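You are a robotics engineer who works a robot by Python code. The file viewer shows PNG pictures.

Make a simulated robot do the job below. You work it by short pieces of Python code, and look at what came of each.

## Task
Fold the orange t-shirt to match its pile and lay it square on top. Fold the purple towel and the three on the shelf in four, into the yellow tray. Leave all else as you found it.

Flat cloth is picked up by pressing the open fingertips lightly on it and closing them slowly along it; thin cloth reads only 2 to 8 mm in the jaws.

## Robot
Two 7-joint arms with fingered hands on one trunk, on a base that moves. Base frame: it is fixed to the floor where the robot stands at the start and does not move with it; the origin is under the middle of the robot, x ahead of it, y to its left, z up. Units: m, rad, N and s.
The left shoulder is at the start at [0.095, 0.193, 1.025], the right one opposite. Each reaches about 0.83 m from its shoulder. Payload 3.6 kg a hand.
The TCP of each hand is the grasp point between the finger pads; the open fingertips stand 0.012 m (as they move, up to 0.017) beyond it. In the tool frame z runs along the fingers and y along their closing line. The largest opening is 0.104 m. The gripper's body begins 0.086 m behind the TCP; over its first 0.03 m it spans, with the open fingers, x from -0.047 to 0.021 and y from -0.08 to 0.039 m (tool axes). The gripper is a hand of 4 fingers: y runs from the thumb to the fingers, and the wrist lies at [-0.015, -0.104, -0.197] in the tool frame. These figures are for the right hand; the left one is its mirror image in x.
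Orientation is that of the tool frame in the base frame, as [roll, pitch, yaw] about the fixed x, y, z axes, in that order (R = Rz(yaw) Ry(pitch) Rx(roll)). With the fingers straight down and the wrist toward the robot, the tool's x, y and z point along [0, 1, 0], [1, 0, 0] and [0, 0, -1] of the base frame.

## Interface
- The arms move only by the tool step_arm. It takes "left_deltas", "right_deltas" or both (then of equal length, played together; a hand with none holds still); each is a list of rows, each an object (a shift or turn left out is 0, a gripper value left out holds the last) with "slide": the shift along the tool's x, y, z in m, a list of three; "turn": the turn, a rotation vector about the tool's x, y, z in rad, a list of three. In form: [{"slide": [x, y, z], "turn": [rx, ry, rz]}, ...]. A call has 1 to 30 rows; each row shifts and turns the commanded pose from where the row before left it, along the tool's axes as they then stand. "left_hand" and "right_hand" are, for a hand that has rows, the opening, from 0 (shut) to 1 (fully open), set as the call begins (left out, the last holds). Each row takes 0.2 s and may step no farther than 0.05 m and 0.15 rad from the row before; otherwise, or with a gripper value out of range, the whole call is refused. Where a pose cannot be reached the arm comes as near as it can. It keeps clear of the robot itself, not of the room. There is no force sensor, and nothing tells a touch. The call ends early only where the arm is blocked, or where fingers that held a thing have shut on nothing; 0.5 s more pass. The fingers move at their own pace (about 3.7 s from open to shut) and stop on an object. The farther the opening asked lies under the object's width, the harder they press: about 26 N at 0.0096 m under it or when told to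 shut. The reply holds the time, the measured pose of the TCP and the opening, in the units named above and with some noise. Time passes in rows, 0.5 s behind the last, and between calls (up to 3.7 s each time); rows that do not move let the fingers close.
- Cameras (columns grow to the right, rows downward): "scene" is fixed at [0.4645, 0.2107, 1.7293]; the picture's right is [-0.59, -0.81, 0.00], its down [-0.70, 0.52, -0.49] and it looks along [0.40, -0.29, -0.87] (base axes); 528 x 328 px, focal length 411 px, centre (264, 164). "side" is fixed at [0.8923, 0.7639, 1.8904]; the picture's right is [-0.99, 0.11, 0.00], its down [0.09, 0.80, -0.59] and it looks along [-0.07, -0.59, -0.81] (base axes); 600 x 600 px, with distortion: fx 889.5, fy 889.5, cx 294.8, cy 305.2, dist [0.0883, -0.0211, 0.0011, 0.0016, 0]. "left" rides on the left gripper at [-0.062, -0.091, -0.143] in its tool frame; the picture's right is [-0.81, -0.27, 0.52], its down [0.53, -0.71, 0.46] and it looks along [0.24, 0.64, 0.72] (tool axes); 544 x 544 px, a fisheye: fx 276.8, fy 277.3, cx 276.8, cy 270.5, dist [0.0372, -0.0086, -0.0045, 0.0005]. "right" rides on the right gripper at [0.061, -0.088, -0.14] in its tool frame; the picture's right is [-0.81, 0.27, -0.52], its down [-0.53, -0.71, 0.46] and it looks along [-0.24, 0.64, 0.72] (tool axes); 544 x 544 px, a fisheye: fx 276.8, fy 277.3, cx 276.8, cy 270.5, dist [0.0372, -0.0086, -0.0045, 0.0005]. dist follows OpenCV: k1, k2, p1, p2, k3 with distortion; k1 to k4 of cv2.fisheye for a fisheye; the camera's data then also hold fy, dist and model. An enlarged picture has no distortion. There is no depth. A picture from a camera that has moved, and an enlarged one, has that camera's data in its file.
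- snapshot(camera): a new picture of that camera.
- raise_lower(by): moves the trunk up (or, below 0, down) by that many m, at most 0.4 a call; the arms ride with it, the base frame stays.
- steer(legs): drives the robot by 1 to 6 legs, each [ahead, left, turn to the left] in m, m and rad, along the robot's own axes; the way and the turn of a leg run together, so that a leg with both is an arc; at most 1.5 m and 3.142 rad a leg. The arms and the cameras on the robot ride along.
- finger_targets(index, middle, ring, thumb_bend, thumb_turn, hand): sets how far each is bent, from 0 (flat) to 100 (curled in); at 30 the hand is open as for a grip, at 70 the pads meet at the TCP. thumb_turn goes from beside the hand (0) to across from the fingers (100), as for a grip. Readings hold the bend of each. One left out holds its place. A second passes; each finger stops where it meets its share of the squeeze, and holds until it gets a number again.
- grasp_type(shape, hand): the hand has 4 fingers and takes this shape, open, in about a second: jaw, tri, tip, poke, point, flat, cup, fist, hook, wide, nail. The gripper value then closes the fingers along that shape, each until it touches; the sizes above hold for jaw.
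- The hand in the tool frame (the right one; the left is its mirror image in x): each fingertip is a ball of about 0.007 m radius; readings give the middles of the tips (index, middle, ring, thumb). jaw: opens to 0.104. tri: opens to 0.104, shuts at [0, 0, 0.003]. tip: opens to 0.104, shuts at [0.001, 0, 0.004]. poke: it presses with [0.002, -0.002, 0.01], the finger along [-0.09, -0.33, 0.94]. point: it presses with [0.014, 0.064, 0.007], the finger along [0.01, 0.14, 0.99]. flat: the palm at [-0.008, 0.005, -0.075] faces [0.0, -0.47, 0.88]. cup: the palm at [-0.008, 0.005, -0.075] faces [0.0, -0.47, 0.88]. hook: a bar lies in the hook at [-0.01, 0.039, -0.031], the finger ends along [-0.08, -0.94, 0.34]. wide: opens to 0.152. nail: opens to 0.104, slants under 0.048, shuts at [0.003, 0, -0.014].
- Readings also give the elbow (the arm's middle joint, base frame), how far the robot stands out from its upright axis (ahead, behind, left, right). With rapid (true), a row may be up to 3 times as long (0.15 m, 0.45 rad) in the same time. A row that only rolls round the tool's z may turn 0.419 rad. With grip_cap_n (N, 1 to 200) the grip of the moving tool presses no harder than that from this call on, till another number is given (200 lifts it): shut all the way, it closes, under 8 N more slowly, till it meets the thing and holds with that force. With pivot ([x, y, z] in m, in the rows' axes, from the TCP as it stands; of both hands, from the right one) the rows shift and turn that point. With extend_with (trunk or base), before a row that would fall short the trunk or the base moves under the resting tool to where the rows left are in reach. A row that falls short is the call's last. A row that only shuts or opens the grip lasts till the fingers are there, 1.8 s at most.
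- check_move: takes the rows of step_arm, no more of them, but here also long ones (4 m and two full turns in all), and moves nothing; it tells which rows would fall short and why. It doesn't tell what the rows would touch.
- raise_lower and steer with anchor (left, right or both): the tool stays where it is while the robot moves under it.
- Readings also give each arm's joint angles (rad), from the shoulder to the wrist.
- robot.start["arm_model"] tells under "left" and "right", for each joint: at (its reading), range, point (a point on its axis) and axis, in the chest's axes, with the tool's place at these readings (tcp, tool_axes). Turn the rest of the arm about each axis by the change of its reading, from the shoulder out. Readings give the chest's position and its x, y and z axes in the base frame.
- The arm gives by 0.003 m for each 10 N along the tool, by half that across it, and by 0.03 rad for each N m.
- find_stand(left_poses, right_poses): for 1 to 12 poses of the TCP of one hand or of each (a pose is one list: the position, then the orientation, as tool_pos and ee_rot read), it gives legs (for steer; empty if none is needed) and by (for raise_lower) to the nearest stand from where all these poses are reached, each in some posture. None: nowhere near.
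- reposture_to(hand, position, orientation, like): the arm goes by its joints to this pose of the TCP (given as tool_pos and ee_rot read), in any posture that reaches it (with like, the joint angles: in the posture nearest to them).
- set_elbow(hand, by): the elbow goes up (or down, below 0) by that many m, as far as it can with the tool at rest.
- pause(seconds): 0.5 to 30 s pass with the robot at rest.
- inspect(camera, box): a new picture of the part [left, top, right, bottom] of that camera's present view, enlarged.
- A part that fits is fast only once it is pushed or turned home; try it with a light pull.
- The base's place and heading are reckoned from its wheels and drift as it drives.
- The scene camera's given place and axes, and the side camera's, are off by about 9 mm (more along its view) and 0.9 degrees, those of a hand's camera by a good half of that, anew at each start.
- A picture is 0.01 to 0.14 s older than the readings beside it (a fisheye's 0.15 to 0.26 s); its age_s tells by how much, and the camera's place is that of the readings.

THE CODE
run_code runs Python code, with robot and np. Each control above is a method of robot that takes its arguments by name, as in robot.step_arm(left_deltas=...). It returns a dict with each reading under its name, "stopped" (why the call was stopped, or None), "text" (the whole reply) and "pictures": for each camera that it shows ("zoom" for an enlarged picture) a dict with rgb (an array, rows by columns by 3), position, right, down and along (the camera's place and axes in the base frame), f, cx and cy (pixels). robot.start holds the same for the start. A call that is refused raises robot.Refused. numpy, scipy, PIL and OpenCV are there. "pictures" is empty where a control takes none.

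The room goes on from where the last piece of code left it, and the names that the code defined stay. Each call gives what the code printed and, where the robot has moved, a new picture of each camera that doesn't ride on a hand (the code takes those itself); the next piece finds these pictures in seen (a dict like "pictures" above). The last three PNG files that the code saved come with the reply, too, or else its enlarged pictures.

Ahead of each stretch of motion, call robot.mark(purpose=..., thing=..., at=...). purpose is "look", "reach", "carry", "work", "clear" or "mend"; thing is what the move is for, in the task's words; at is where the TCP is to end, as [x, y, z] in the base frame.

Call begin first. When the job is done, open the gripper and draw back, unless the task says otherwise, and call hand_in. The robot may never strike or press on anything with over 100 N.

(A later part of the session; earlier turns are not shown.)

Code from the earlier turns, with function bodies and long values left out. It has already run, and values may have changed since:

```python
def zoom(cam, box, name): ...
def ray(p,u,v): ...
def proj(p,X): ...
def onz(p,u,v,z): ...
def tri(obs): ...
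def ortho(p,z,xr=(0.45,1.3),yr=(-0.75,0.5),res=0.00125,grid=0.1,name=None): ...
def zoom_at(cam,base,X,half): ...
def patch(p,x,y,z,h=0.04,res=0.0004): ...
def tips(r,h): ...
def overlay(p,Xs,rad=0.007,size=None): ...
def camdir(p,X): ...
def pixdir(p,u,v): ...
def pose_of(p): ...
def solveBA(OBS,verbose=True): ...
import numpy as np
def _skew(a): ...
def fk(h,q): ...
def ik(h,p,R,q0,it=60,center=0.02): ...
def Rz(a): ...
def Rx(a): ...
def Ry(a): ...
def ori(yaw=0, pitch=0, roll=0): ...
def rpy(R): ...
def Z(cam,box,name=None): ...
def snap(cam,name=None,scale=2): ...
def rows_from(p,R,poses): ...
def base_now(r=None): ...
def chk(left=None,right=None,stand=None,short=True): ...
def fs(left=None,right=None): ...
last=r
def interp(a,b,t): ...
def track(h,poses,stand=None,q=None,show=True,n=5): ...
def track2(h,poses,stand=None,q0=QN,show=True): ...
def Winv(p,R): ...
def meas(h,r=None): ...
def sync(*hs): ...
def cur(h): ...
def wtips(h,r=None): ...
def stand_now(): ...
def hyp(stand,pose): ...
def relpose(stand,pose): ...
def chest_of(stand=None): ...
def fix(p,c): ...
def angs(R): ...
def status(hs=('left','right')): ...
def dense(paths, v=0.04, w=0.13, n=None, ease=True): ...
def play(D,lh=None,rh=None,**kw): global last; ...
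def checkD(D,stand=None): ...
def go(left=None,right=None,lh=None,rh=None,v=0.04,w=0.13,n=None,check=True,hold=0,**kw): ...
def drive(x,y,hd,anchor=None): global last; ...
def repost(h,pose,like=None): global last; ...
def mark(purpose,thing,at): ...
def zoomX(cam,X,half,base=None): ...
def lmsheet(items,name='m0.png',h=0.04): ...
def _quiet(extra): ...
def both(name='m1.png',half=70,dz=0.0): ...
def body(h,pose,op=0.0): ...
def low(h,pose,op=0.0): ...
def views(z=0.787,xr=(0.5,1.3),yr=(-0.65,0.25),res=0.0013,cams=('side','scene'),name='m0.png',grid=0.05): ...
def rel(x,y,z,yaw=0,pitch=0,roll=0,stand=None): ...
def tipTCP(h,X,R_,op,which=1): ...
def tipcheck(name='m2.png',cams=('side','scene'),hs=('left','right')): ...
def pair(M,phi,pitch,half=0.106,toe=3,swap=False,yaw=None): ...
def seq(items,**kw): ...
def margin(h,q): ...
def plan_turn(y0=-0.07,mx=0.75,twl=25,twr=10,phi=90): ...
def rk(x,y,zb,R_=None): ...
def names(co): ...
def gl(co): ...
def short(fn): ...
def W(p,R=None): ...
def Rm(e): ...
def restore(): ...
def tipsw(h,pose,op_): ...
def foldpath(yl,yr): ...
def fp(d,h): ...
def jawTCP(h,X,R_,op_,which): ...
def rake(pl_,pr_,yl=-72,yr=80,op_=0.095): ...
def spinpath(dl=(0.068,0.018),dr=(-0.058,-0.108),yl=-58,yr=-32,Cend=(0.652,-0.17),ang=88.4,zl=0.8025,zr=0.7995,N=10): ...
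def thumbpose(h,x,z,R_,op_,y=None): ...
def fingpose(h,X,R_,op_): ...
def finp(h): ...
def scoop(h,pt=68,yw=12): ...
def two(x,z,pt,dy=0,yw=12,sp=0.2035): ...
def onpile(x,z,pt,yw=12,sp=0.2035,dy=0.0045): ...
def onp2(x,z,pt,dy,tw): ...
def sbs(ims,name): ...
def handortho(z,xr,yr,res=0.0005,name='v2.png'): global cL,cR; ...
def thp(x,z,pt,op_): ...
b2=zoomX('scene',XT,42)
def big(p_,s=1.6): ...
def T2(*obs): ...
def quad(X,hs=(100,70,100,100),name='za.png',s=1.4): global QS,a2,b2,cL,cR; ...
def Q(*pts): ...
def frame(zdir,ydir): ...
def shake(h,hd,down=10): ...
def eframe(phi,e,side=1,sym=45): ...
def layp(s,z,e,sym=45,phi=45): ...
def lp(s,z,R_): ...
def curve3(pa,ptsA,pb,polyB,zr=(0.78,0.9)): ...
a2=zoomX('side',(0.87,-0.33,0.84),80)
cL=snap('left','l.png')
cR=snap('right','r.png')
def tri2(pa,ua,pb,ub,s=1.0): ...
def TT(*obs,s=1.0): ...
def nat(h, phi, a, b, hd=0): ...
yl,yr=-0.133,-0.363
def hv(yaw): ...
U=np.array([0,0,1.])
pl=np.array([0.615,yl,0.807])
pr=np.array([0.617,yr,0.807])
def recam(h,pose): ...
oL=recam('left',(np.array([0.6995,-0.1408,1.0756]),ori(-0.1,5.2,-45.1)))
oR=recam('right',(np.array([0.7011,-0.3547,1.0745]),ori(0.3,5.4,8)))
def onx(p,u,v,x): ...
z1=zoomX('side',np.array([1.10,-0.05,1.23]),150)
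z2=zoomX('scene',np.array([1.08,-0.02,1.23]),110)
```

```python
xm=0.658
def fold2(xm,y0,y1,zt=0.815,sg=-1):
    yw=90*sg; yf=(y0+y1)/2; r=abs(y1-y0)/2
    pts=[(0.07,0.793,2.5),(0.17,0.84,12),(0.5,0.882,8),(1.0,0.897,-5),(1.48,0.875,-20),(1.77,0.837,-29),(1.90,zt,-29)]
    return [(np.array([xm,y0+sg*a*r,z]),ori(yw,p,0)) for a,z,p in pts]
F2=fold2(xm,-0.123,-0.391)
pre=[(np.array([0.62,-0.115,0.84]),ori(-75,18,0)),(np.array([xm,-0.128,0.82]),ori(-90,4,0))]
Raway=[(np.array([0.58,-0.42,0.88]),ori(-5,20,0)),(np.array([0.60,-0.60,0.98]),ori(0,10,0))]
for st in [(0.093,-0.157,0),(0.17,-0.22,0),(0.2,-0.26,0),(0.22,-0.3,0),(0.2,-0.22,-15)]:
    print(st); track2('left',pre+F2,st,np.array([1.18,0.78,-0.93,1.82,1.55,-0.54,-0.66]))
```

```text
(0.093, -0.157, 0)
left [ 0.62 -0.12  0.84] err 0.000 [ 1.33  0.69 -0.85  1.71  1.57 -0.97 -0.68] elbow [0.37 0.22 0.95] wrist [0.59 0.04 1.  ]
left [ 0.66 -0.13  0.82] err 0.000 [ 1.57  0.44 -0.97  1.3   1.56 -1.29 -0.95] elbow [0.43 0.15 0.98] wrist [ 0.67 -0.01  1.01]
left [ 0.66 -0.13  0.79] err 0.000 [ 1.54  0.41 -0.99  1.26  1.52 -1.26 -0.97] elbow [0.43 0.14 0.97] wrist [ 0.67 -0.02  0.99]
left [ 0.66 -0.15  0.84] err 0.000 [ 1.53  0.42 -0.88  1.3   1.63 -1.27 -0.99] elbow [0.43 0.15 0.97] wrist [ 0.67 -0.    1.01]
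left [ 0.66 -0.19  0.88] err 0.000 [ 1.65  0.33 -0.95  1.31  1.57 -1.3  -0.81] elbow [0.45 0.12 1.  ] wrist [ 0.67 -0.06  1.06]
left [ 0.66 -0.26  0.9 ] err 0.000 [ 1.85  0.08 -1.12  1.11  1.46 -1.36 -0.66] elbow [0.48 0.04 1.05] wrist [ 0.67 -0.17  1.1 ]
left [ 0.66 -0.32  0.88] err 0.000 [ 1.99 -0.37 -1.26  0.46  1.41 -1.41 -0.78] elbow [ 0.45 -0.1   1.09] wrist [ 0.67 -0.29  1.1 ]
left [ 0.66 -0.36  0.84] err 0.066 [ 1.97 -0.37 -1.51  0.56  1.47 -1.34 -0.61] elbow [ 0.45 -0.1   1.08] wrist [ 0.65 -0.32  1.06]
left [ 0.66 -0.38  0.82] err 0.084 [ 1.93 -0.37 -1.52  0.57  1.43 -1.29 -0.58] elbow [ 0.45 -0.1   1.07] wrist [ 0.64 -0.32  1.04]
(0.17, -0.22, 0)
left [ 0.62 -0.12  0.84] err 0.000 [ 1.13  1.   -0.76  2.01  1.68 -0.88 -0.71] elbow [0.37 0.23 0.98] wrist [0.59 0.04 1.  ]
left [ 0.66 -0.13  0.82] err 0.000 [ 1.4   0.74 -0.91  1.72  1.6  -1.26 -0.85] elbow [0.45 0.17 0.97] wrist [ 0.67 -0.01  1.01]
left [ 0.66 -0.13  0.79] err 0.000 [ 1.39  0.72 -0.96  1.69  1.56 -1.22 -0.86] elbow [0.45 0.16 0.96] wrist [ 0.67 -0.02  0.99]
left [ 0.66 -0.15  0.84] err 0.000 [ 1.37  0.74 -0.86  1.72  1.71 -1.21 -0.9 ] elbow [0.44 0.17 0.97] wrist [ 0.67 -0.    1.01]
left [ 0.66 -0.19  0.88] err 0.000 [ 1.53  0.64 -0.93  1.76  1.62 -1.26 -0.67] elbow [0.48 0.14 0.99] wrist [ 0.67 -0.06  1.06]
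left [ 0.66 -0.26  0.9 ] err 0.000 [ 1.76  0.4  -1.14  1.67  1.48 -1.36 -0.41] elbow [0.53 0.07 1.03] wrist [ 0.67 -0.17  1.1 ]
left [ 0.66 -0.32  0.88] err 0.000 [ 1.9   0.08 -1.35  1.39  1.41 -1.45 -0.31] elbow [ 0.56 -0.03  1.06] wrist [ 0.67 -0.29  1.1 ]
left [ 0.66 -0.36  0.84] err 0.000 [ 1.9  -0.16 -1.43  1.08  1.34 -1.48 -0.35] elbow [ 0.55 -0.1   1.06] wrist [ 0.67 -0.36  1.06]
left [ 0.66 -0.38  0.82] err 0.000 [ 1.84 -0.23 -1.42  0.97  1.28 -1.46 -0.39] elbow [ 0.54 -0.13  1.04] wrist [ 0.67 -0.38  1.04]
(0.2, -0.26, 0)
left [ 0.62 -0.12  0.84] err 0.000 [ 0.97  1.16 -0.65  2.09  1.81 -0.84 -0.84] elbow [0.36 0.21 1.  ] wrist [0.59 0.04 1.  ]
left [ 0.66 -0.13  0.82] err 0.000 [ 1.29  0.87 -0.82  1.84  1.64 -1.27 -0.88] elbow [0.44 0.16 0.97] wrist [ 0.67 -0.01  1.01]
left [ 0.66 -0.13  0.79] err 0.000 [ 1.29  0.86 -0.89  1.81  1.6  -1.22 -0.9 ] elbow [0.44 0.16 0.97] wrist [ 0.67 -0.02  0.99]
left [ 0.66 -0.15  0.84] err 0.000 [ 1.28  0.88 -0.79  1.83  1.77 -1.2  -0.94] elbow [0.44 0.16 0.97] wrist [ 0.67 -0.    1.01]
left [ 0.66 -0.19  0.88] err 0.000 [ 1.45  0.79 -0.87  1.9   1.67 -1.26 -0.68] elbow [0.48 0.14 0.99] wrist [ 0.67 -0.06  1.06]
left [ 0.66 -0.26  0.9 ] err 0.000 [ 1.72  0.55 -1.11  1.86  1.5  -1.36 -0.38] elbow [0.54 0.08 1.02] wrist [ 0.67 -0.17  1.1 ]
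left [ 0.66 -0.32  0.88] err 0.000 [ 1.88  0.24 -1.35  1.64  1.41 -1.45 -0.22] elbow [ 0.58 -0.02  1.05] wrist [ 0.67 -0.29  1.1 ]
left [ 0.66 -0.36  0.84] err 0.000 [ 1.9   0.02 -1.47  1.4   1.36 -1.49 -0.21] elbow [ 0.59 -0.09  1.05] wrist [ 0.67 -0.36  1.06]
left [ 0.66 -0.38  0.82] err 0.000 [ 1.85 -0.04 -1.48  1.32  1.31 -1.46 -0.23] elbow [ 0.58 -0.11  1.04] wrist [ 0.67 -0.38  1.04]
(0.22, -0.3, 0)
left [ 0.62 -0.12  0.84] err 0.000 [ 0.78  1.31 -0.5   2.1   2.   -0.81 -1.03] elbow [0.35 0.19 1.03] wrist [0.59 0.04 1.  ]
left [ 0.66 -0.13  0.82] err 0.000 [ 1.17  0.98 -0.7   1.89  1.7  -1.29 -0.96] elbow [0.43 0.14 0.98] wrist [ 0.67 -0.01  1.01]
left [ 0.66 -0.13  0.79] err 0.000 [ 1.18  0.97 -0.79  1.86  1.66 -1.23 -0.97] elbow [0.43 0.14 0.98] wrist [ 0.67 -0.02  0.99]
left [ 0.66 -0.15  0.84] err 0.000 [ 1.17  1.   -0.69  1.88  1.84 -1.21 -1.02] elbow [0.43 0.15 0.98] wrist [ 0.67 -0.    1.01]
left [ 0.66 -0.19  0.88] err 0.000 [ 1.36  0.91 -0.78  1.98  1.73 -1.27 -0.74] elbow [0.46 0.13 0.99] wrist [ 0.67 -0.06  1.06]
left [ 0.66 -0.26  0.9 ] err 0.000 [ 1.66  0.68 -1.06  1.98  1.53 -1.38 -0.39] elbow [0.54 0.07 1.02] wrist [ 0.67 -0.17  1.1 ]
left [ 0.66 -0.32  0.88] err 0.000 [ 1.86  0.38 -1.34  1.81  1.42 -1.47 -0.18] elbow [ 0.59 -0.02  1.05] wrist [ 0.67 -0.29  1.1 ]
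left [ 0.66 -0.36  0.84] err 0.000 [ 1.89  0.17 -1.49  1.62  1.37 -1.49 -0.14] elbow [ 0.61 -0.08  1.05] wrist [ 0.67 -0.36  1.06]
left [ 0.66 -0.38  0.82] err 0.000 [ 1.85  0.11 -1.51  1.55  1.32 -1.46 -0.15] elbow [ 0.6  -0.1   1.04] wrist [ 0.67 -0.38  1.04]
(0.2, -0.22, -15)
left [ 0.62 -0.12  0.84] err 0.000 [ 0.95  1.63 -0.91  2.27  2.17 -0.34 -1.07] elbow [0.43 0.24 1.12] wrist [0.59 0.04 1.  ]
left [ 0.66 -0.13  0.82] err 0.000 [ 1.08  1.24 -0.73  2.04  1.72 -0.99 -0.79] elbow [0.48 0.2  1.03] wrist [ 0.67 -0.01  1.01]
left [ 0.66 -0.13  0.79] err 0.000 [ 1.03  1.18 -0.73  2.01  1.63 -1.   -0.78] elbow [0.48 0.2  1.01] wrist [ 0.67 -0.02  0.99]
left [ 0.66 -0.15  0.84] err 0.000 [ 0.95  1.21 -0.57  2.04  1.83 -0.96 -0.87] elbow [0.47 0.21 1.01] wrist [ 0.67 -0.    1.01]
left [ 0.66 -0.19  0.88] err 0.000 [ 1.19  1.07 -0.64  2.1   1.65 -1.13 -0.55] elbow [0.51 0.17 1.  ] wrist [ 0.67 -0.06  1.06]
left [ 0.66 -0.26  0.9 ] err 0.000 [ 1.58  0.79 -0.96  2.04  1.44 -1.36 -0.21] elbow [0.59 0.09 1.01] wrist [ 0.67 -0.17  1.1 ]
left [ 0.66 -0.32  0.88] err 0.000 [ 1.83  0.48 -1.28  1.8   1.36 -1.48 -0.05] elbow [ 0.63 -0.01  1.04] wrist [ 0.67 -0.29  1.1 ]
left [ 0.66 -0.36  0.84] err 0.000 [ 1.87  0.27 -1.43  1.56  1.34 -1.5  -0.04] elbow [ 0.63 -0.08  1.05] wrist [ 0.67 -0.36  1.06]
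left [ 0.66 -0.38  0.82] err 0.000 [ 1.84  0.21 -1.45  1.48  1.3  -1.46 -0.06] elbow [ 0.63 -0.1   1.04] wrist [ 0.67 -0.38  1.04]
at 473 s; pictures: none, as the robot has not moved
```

```python
dv=np.array([0.19-0.093,-0.24+0.157,0])
mark('clear','purple towel',list(np.array([xm,-0.135,0.85])-dv))
L=[(np.array([0.598,-0.112,0.822]),ori(-68,26,0)),(np.array([xm,-0.135,0.85])-dv,ori(-90,7,0))]
Rr=[(np.array([0.595,-0.37,0.84]),ori(-6,25,0)),(np.array([0.63,-0.575,0.93])-dv,ori(10,10,0))]
ok=go(left=L,right=Rr,lh=0.385,rh=0.385,v=0.04)
if ok:
    mark('reach','purple towel',[xm,-0.135,0.85])
    drive(0.19,-0.24,0)
status()
views(0.788,(0.55,0.8),(-0.45,-0.05),0.0005)
quad(np.array([xm,-0.125,0.79]),(70,45,90,60))
```

```text
t 476.8 stopped None stand [ 0.194 -0.238 -0.115] trunk [-0.353, 0.183]
  left [ 0.6571 -0.1328  0.8501] [-89.7   6.9   0. ] err [0. 0. 0.] open 0.0389 bend [54.0, 55.0, 55.0, 55.0, 100.0] tipz [0.8428 0.842  0.8466 0.8365] q [ 1.46  0.88 -0.96  1.83  1.74 -1.18 -0.84] elb [0.45 0.18 1.  ]
  right [ 0.6309 -0.574   0.9291] [10.1 10.1  0.1] err [0. 0. 0.] open 0.0391 bend [55.0, 54.0, 54.0, 55.0, 100.0] tipz [0.9227 0.9222 0.9257 0.9142] q [ 2.35  1.76 -1.83  2.32  1.13 -0.83  0.54] elb [ 0.24 -0.74  1.1 ]
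Traceback (most recent call last):
  File "code197", line 11, in <module>
    quad(np.array([xm,-0.125,0.79]),(70,45,90,60))
    ~~~~^^^^^^^^^^^^^^^^^^^^^^^^^^^^^^^^^^^^^^^^^^
  File "code164", line 4, in quad
    im=Image.new('RGB',(1200,1144)); im.paste(Image.fromarray(a2['rgb']),(0,0)); im.paste(Image.fromarray(b2['rgb']),(600,0)); im.paste(Image.fromarray(cL['rgb']),(0,600)); im.paste(Image.fromarray(cR['rgb']),(600,600))
                                                                                                                                                                                                      ~~^^^^^^^
TypeError: 'NoneType' object is not subscriptable
at 477 s; pictures: scene, side, m0.png
```

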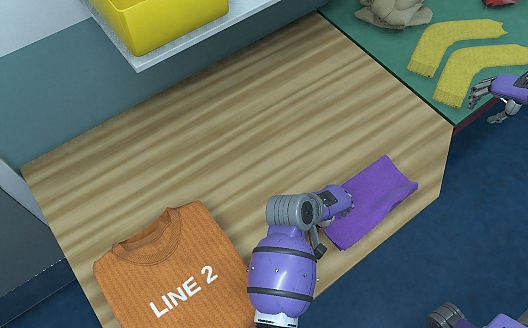

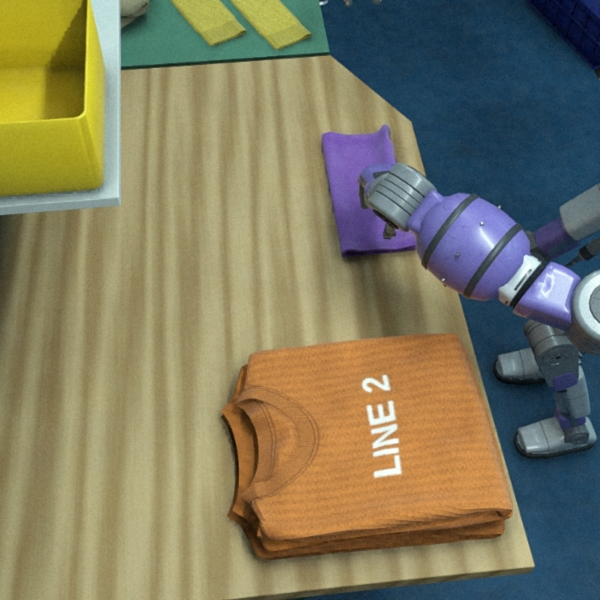

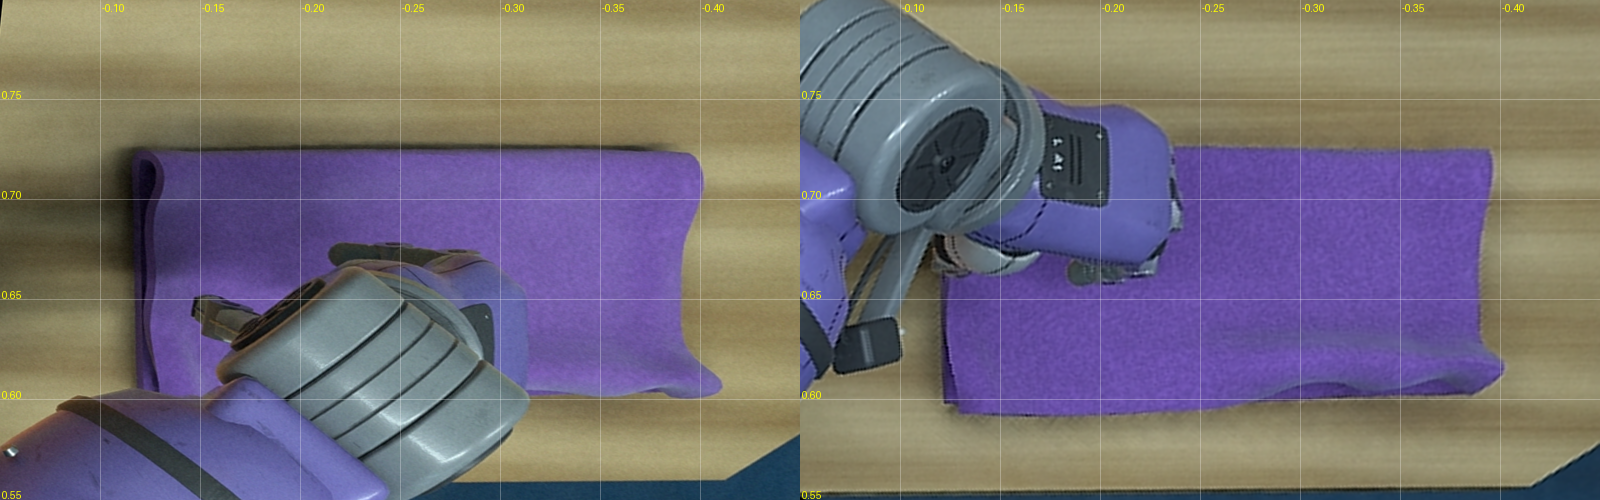

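```python
from PIL import Image, ImageDraw
def quad(X,hs=(100,70,100,100),name='za.png',s=1.4):
    global a2,b2,cL,cR
    X=np.array(X,float); out=[]
    for c,h in zip(('side','scene','left','right'),hs):
        try: z=zoomX(c,X,h)
        except Exception: z=None
        if z is None: z=snap(c)
        out.append(z)
    a2,b2,cL,cR=out
    im=Image.new('RGB',(1200,1144))
    for z,o in zip(out,[(0,0),(600,0),(0,600),(600,600)]): im.paste(Image.fromarray(z['rgb']),o)
    im.resize((int(1200*s),int(1144*s)),Image.LANCZOS).save(name)
def Q(*pts,s=1.4):
    obs=[]
    for u,v in pts:
        u/=s;v/=s
        p=(a2 if u<600 else b2) if v<600 else (cL if u<600 else cR)
        obs.append((p,(u%600,v%600)))
    r=TT(*obs); print(r); return r[0]
def Qz(pt,z,s=1.4):
    u,v=pt[0]/s,pt[1]/s
    p=(a2 if u<600 else b2) if v<600 else (cL if u<600 else cR)
    return np.round(onz(p,u%600,v%600,z),4)
cL=snap('left','l.png')
im=ortho(cL,0.785,(0.55,0.8),(-0.45,-0.05),0.0005,0.05,name='o.png')
print(wtips('left'))
```

```text
[[ 0.65173824 -0.16046124  0.84982238]
 [ 0.66814006 -0.16078533  0.84896501]
 [ 0.68623856 -0.16043927  0.85356769]
 [ 0.65746597 -0.10599382  0.84352773]]
at 477 s; pictures: l.png, o.png
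```

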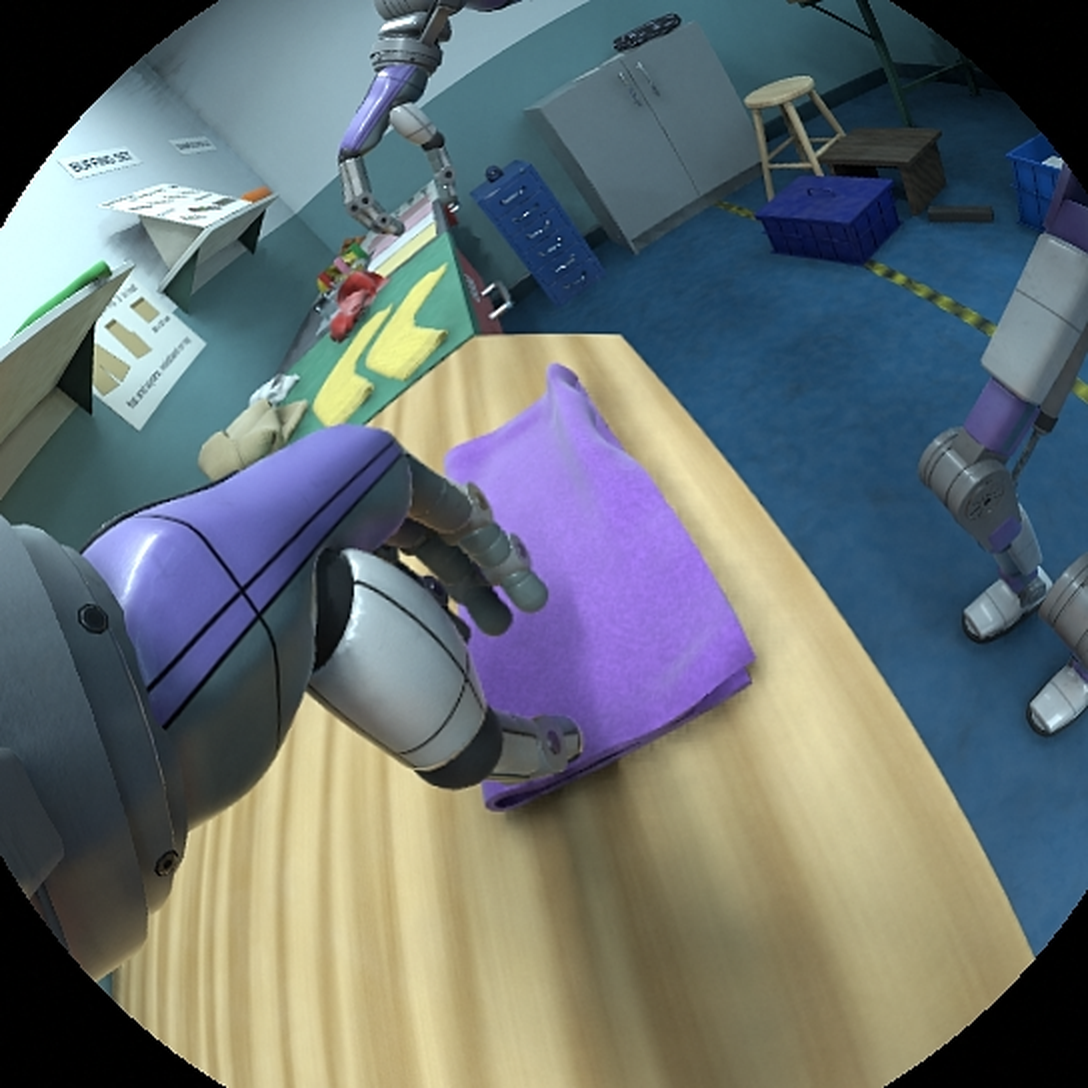

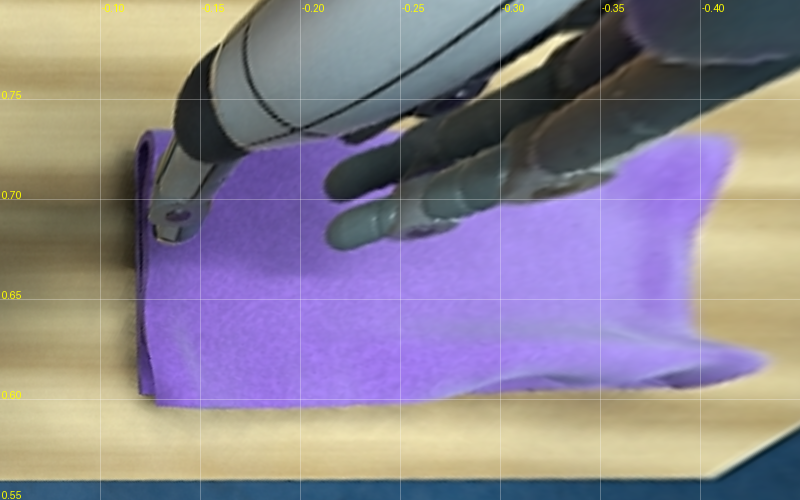

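```python
xm=0.661
P=np.array([xm,-0.135,0.7944]); Rp=ori(-90,6.7,0)
mark('reach','purple towel',list(P))
ok=go(left=[(P,Rp)],v=0.015)
status(['left'])
ok=go(left=[(P,Rp)],lh=0.0,n=7,hold=2)
status(['left'])
quad(P,(45,30,60,40),name='zb.png')
mark('work','purple towel',[xm,-0.15,0.84])
ok=go(left=[(np.array([xm,-0.15,0.84]),ori(-90,12,0))],v=0.015)
status(['left'])
quad(np.array([xm,-0.15,0.82]),(70,45,110,50))
```

```text
t 478.1 stopped None stand [ 0.194 -0.239 -0.115] trunk [-0.353, 0.183]
  left [ 0.6609 -0.1354  0.7958] [-89.7   6.9   0.1] err [-0.1 -0.4  1.4] open 0.0392 bend [54.0, 55.0, 55.0, 55.0, 100.0] tipz [0.7885 0.7877 0.7923 0.7822] q [ 1.37  0.83 -0.99  1.74  1.69 -1.12 -0.94] elb [0.45 0.17 0.98]
t 481.9 stopped None stand [ 0.194 -0.239 -0.115] trunk [-0.353, 0.183]
  left [ 0.6609 -0.1356  0.7967] [-89.7   7.1   0.2] err [-0.1 -0.6  2.3] open 0.0 bend [68.0, 70.0, 71.0, 67.0, 100.0] tipz [0.7847 0.7869 0.7884 0.784 ] q [ 1.37  0.84 -0.99  1.74  1.7  -1.12 -0.94] elb [0.45 0.17 0.98]
t 483.4 stopped None stand [ 0.194 -0.239 -0.115] trunk [-0.353, 0.183]
  left [ 0.6607 -0.1499  0.8404] [-90.1  12.1  -0.1] err [-0.3  0.1  0.4] open 0.0 bend [67.0, 70.0, 71.0, 68.0, 100.0] tipz [0.8291 0.8313 0.832  0.8279] q [ 1.39  0.84 -0.92  1.78  1.78 -1.14 -0.92] elb [0.45 0.17 0.98]
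at 483 s; pictures: scene, side, zb.png, za.png
```

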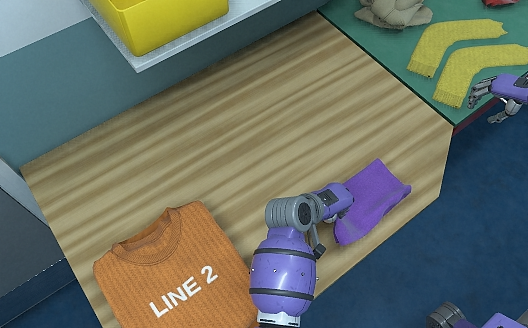

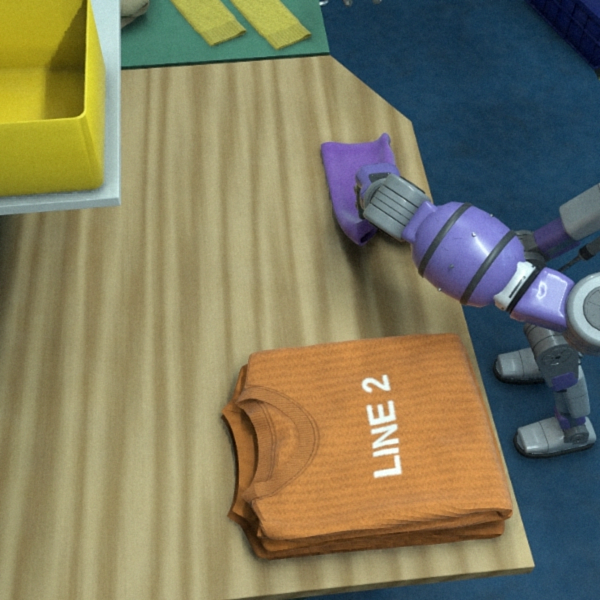

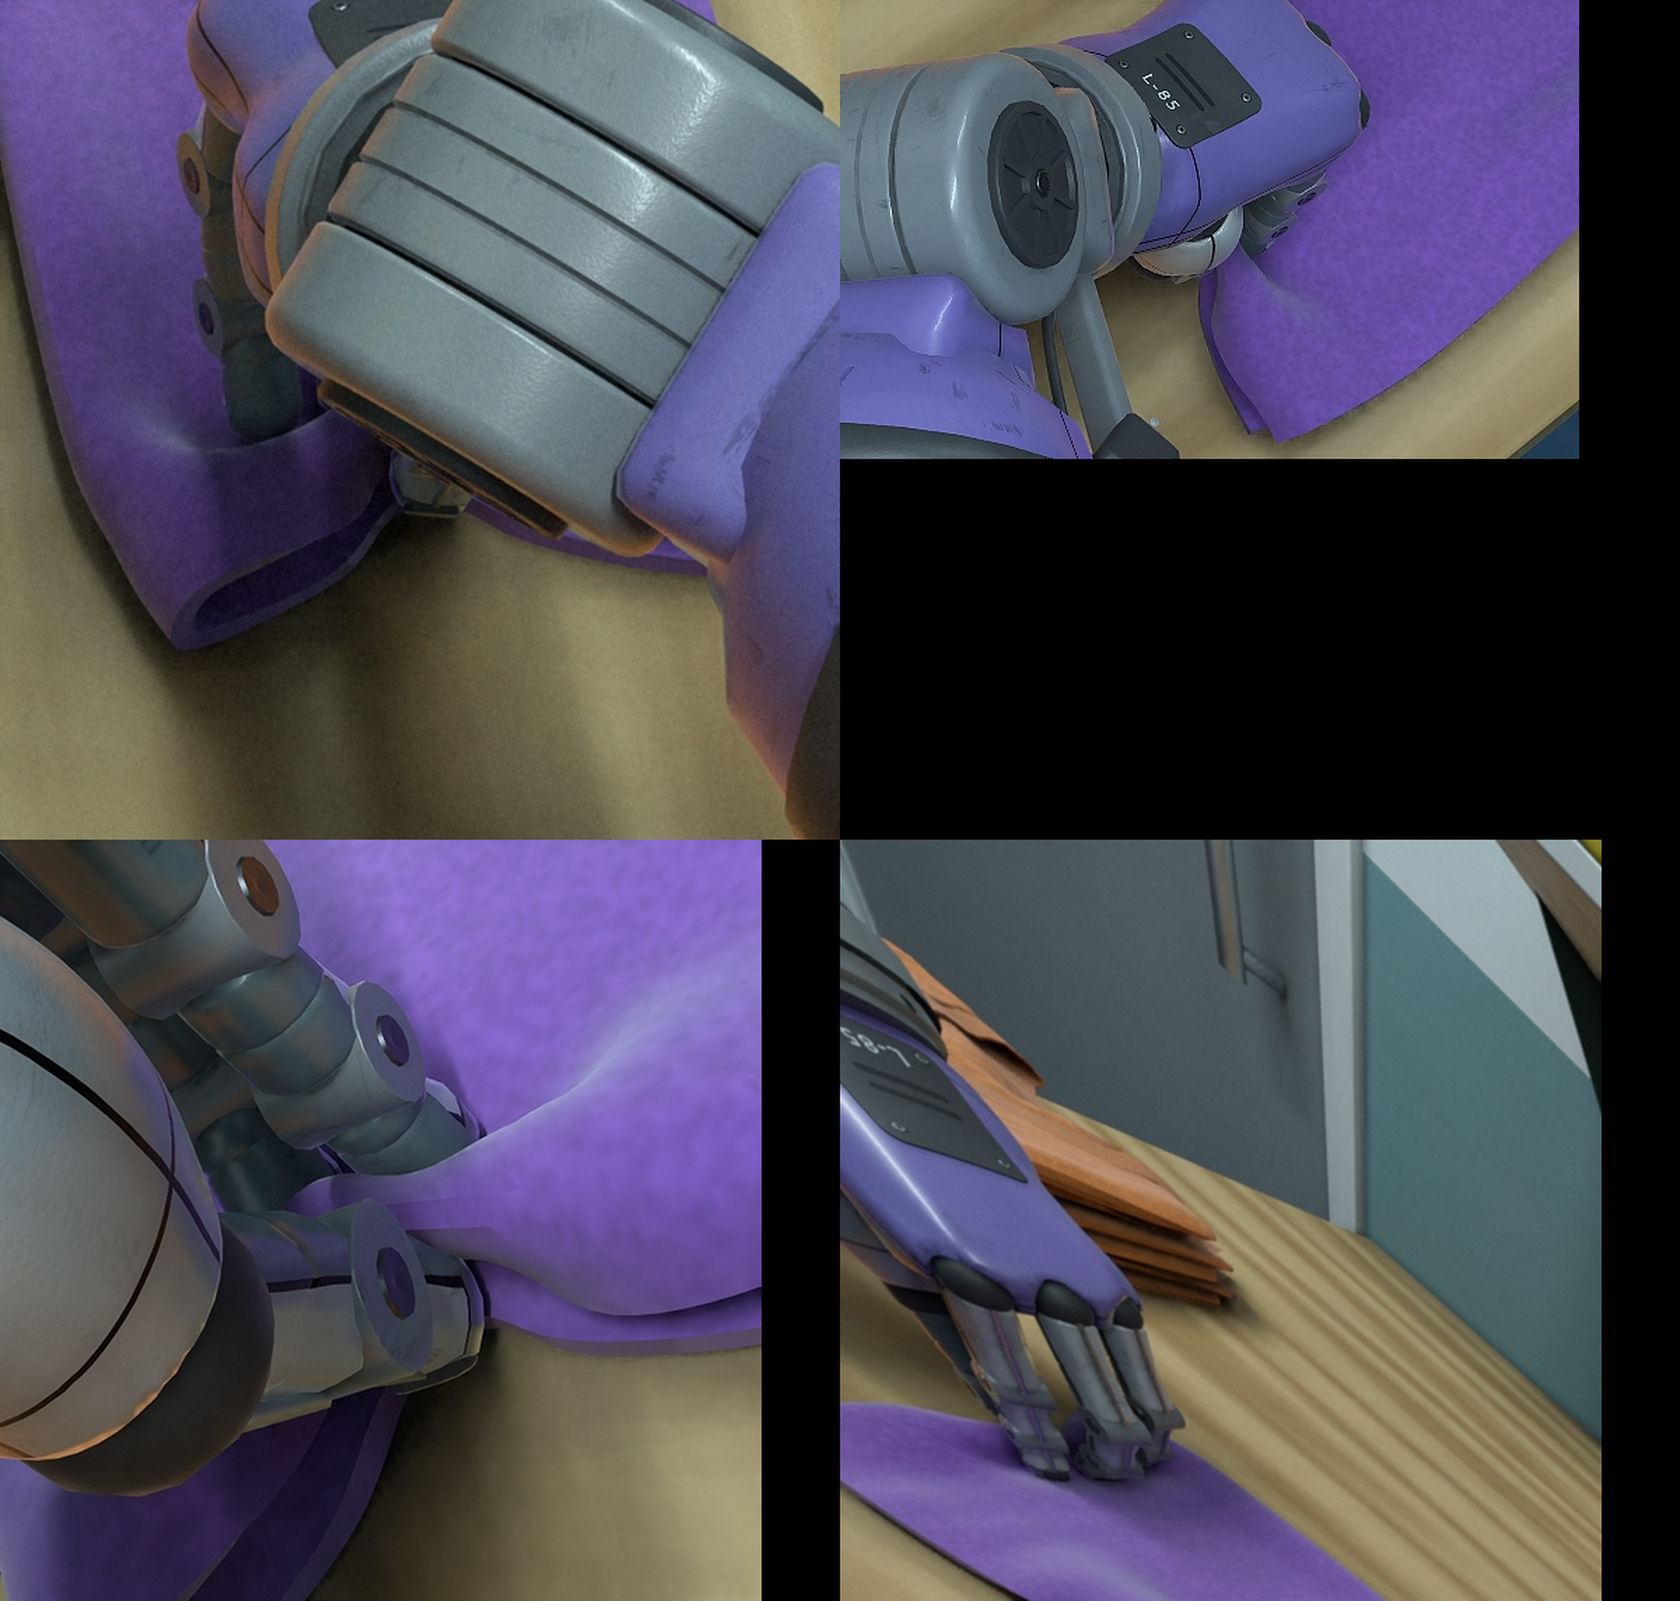

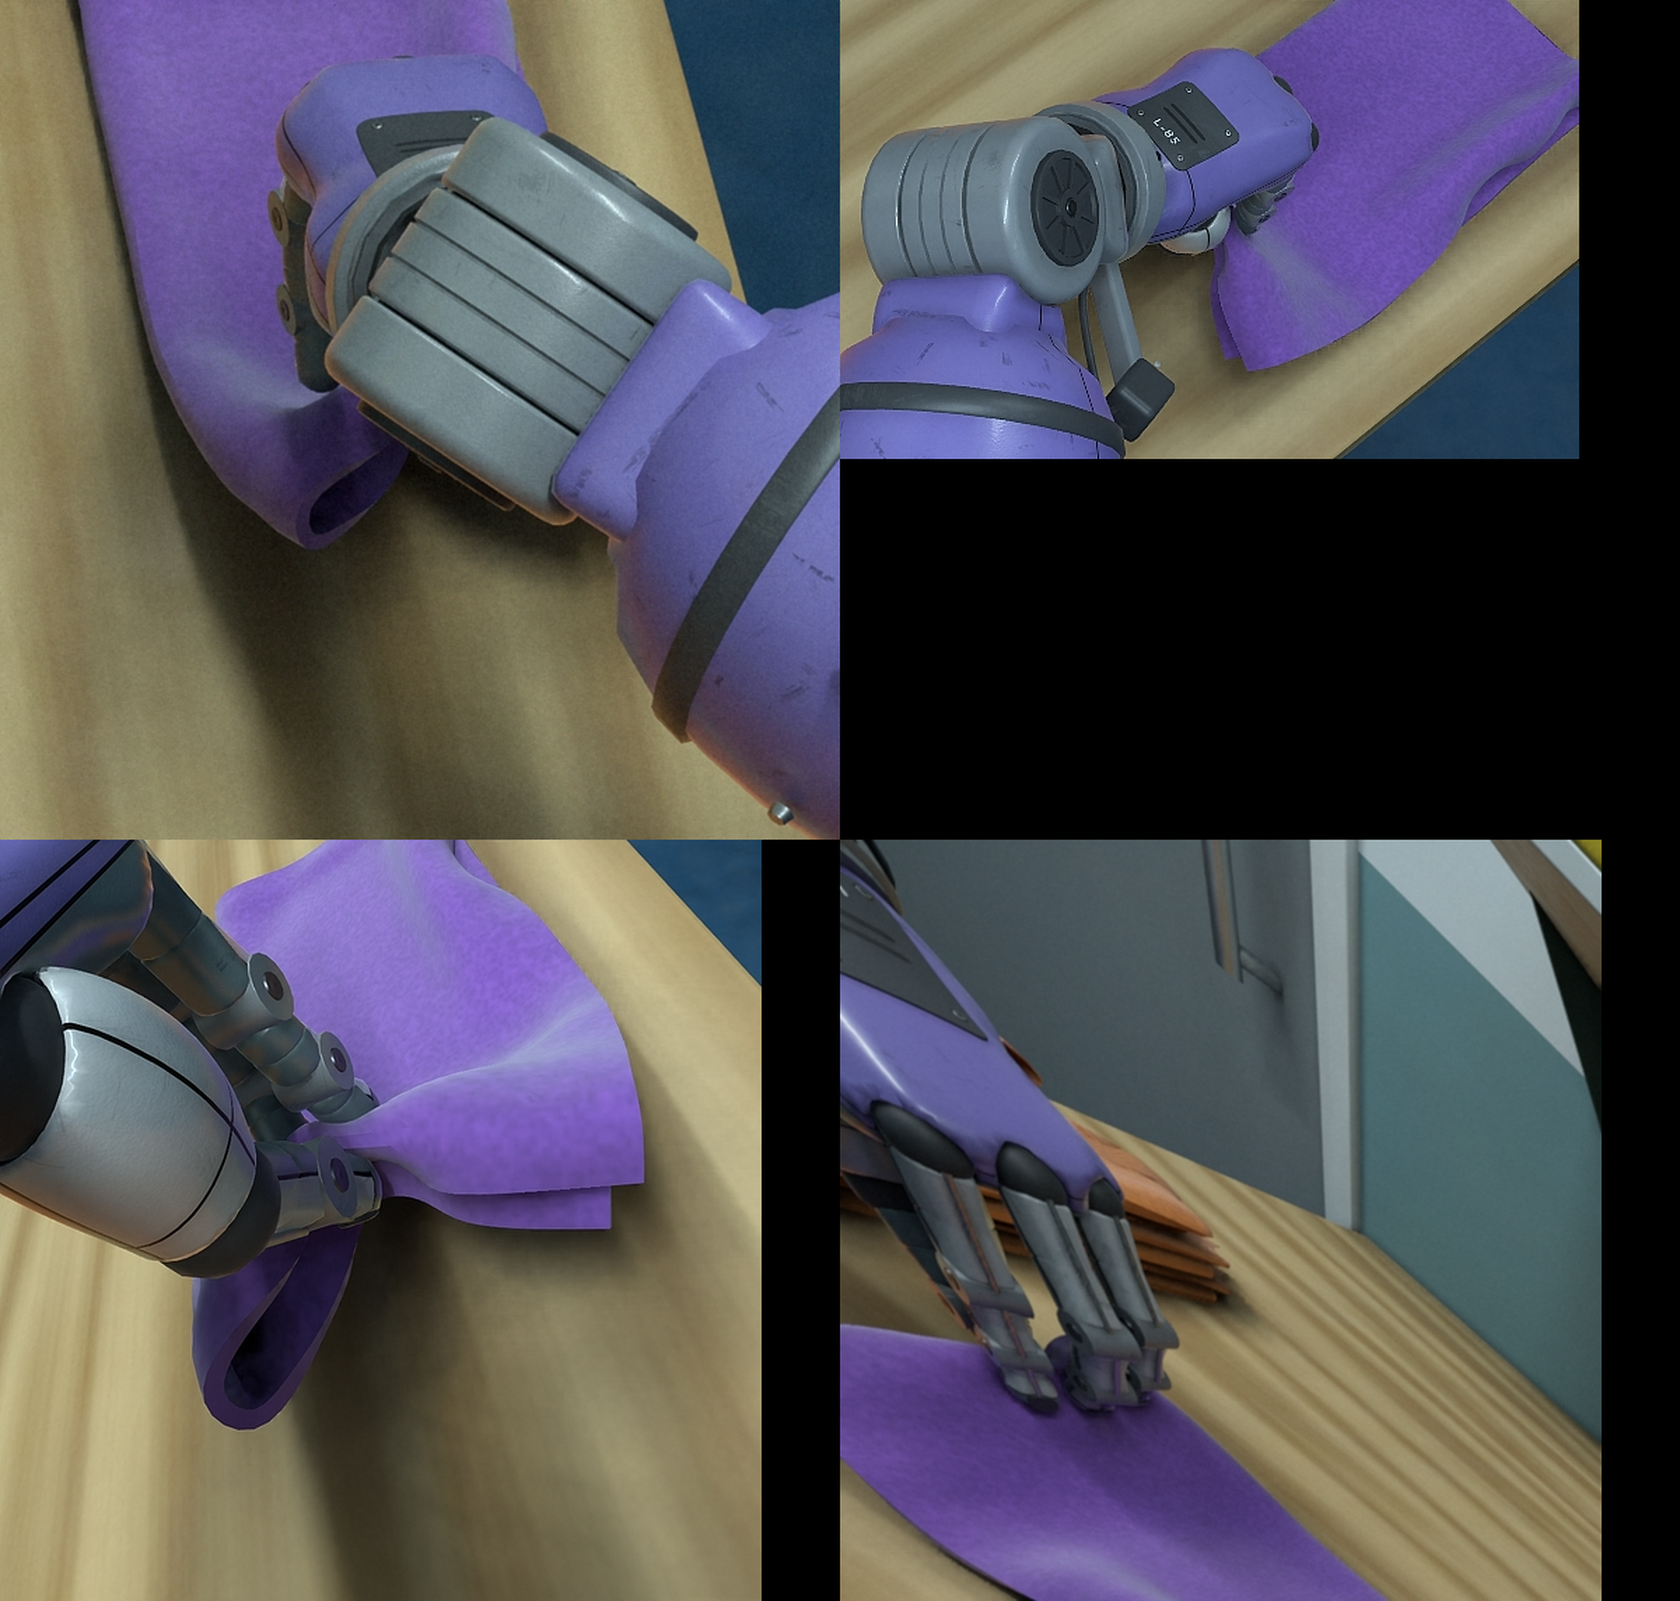

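```python
views(0.788,(0.55,0.8),(-0.45,-0.05),0.0005)
```

```text
at 483 s; pictures: m0.png
```

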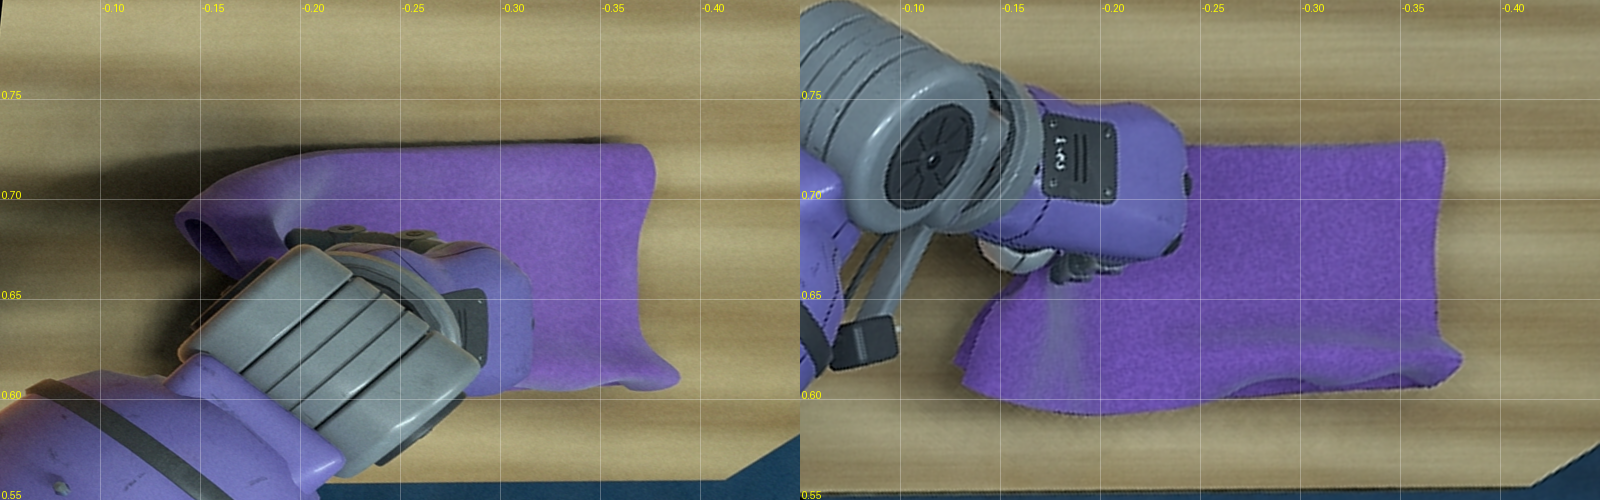

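```python
pts=[(0.661,-0.185,0.875,8),(0.662,-0.235,0.89,-5),(0.663,-0.285,0.878,-20),(0.664,-0.32,0.853,-30)]
mark('work','purple towel',[0.664,-0.32,0.853])
ok=go(left=[(np.array(p[:3]),ori(-90,p[3],0)) for p in pts],v=0.022)
status(['left'])
quad(np.array([0.66,-0.29,0.82]),(80,55,130,70))
```

```text
t 485.8 stopped None stand [ 0.194 -0.239 -0.115] trunk [-0.353, 0.183]
  left [ 0.6636 -0.3191  0.8535] [-89.6 -30.1   0.3] err [-0.4  0.9  0.5] open 0.0 bend [68.0, 71.0, 71.0, 68.0, 100.0] tipz [0.8401 0.8409 0.8455 0.8489] q [ 1.88  0.05 -1.4   1.39  1.33 -1.57 -0.26] elb [ 0.57 -0.06  1.05]
at 486 s; pictures: scene, side, za.png
```

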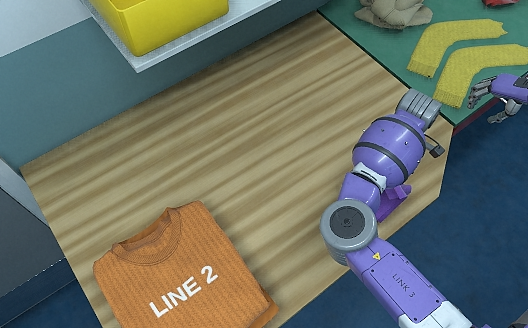

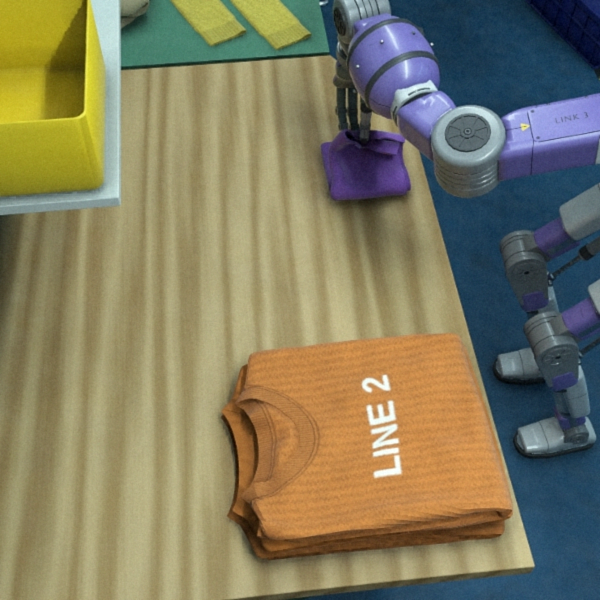

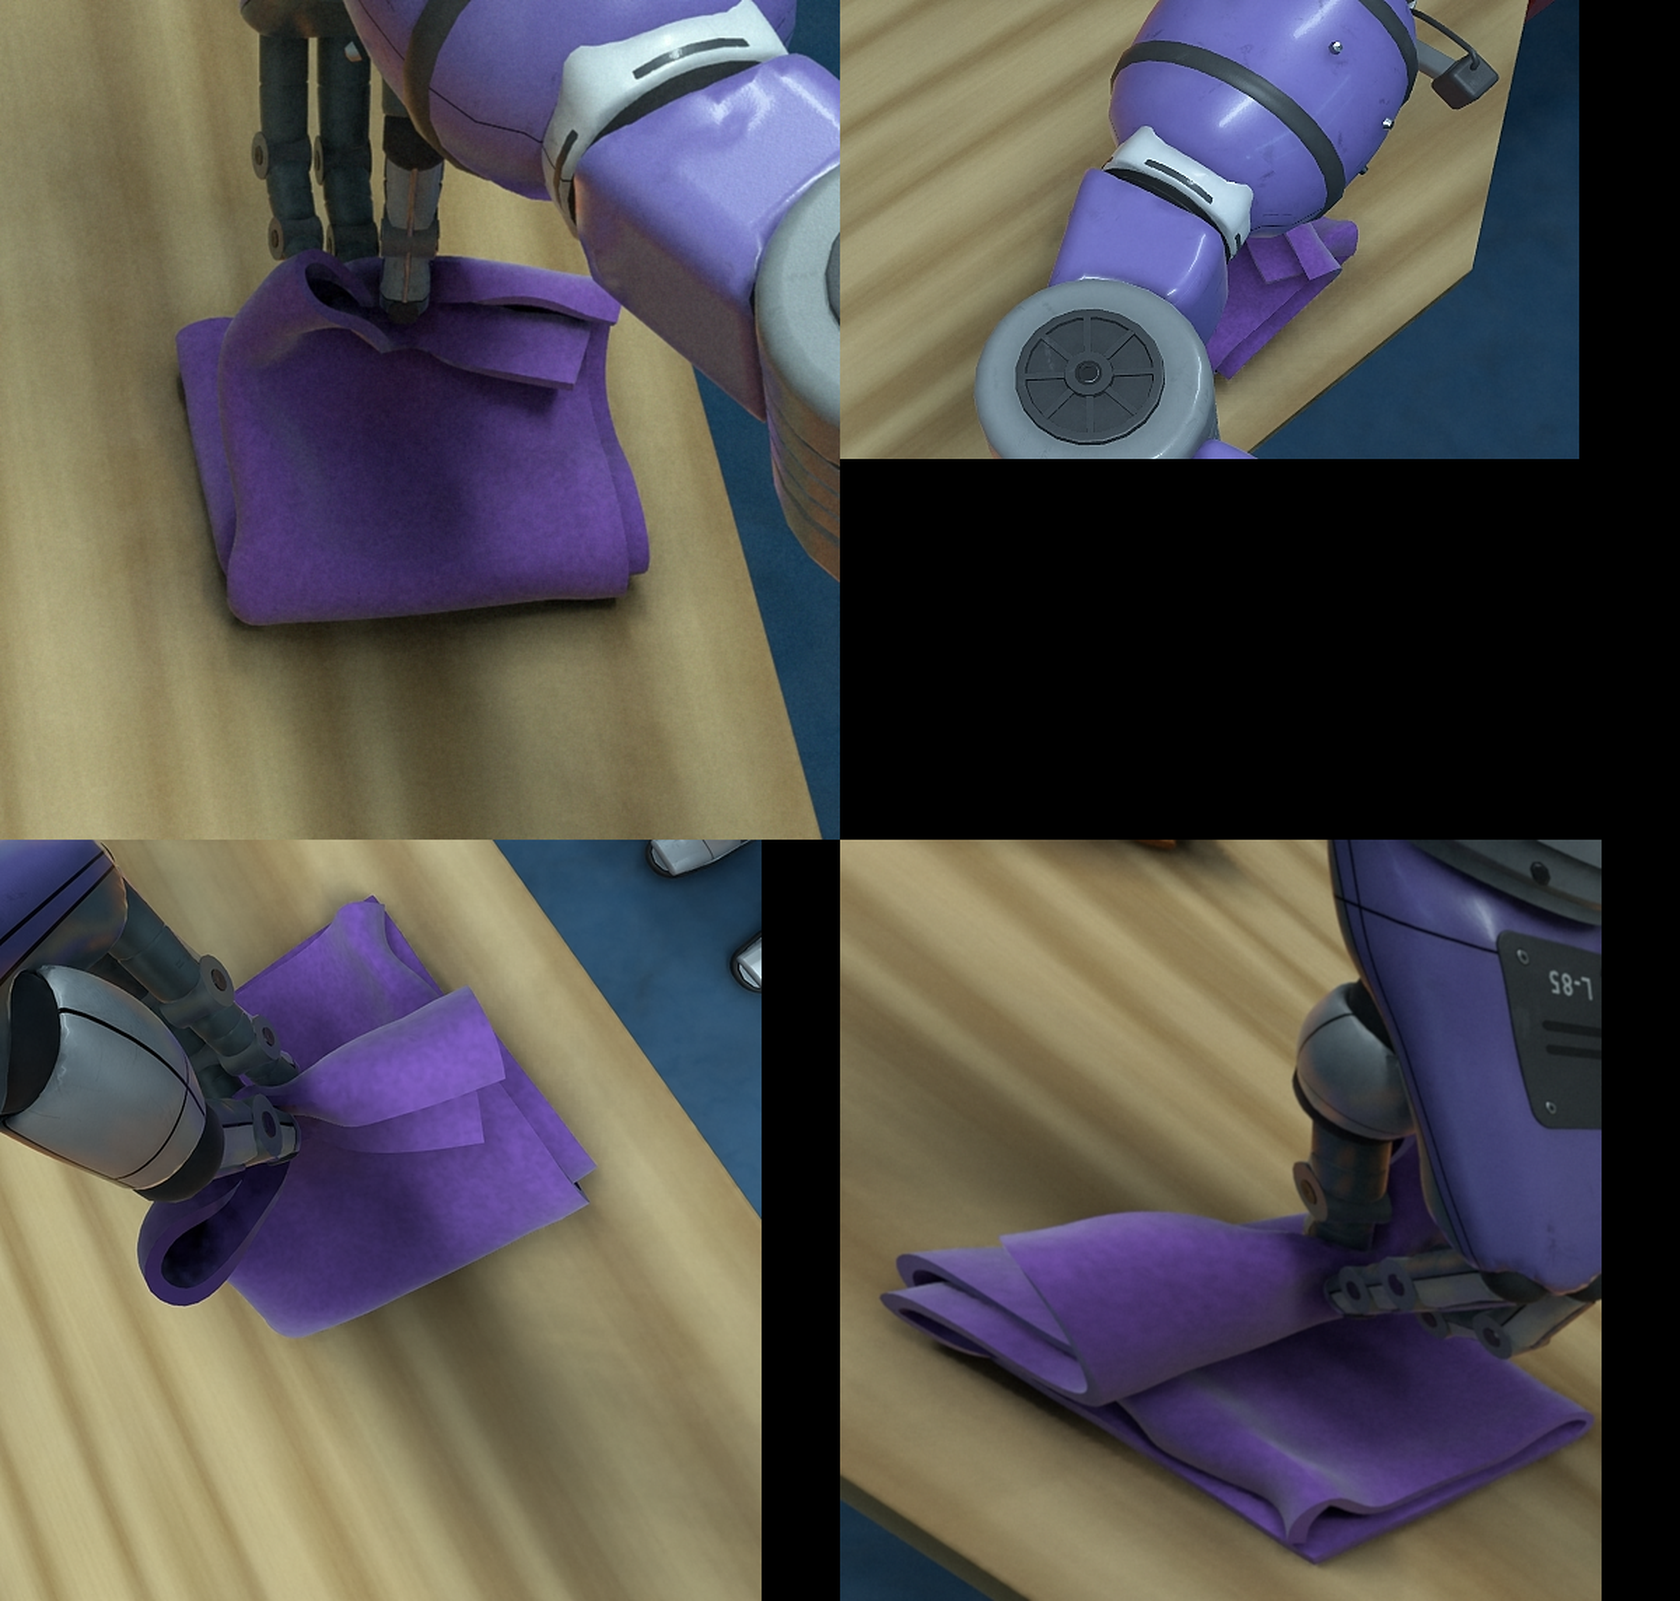

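```python
print('spine far',Qz((240,618),0.789),'spine near',Qz((625,592),0.789))
Q((573,387),(1275,283),(484,1143))
Q((614,322),(1309,280),(504,1079),(1001,1237))
Q((627,592),(588,1205),(897,1256))
print('base corner',Qz((1316,1560),0.783),Qz((1590,1420),0.787))
quad(meas('left')[0],(45,30,60,40))
```

```text
spine far [ 0.7233 -0.2406  0.789 ] spine near [ 0.5997 -0.2391  0.789 ]
(array([ 0.6138, -0.2768,  0.847 ]), array([2.8, 4.8, 2.6]))
(array([ 0.5996, -0.2902,  0.8573]), array([1.6, 1.3, 1.8, 2. ]))
(array([ 0.6021, -0.2299,  0.8001]), array([0.8, 2.2, 1.9]))
base corner [ 0.6073 -0.3643  0.783 ] [ 0.7298 -0.3568  0.787 ]
at 486 s; pictures: za.png
```

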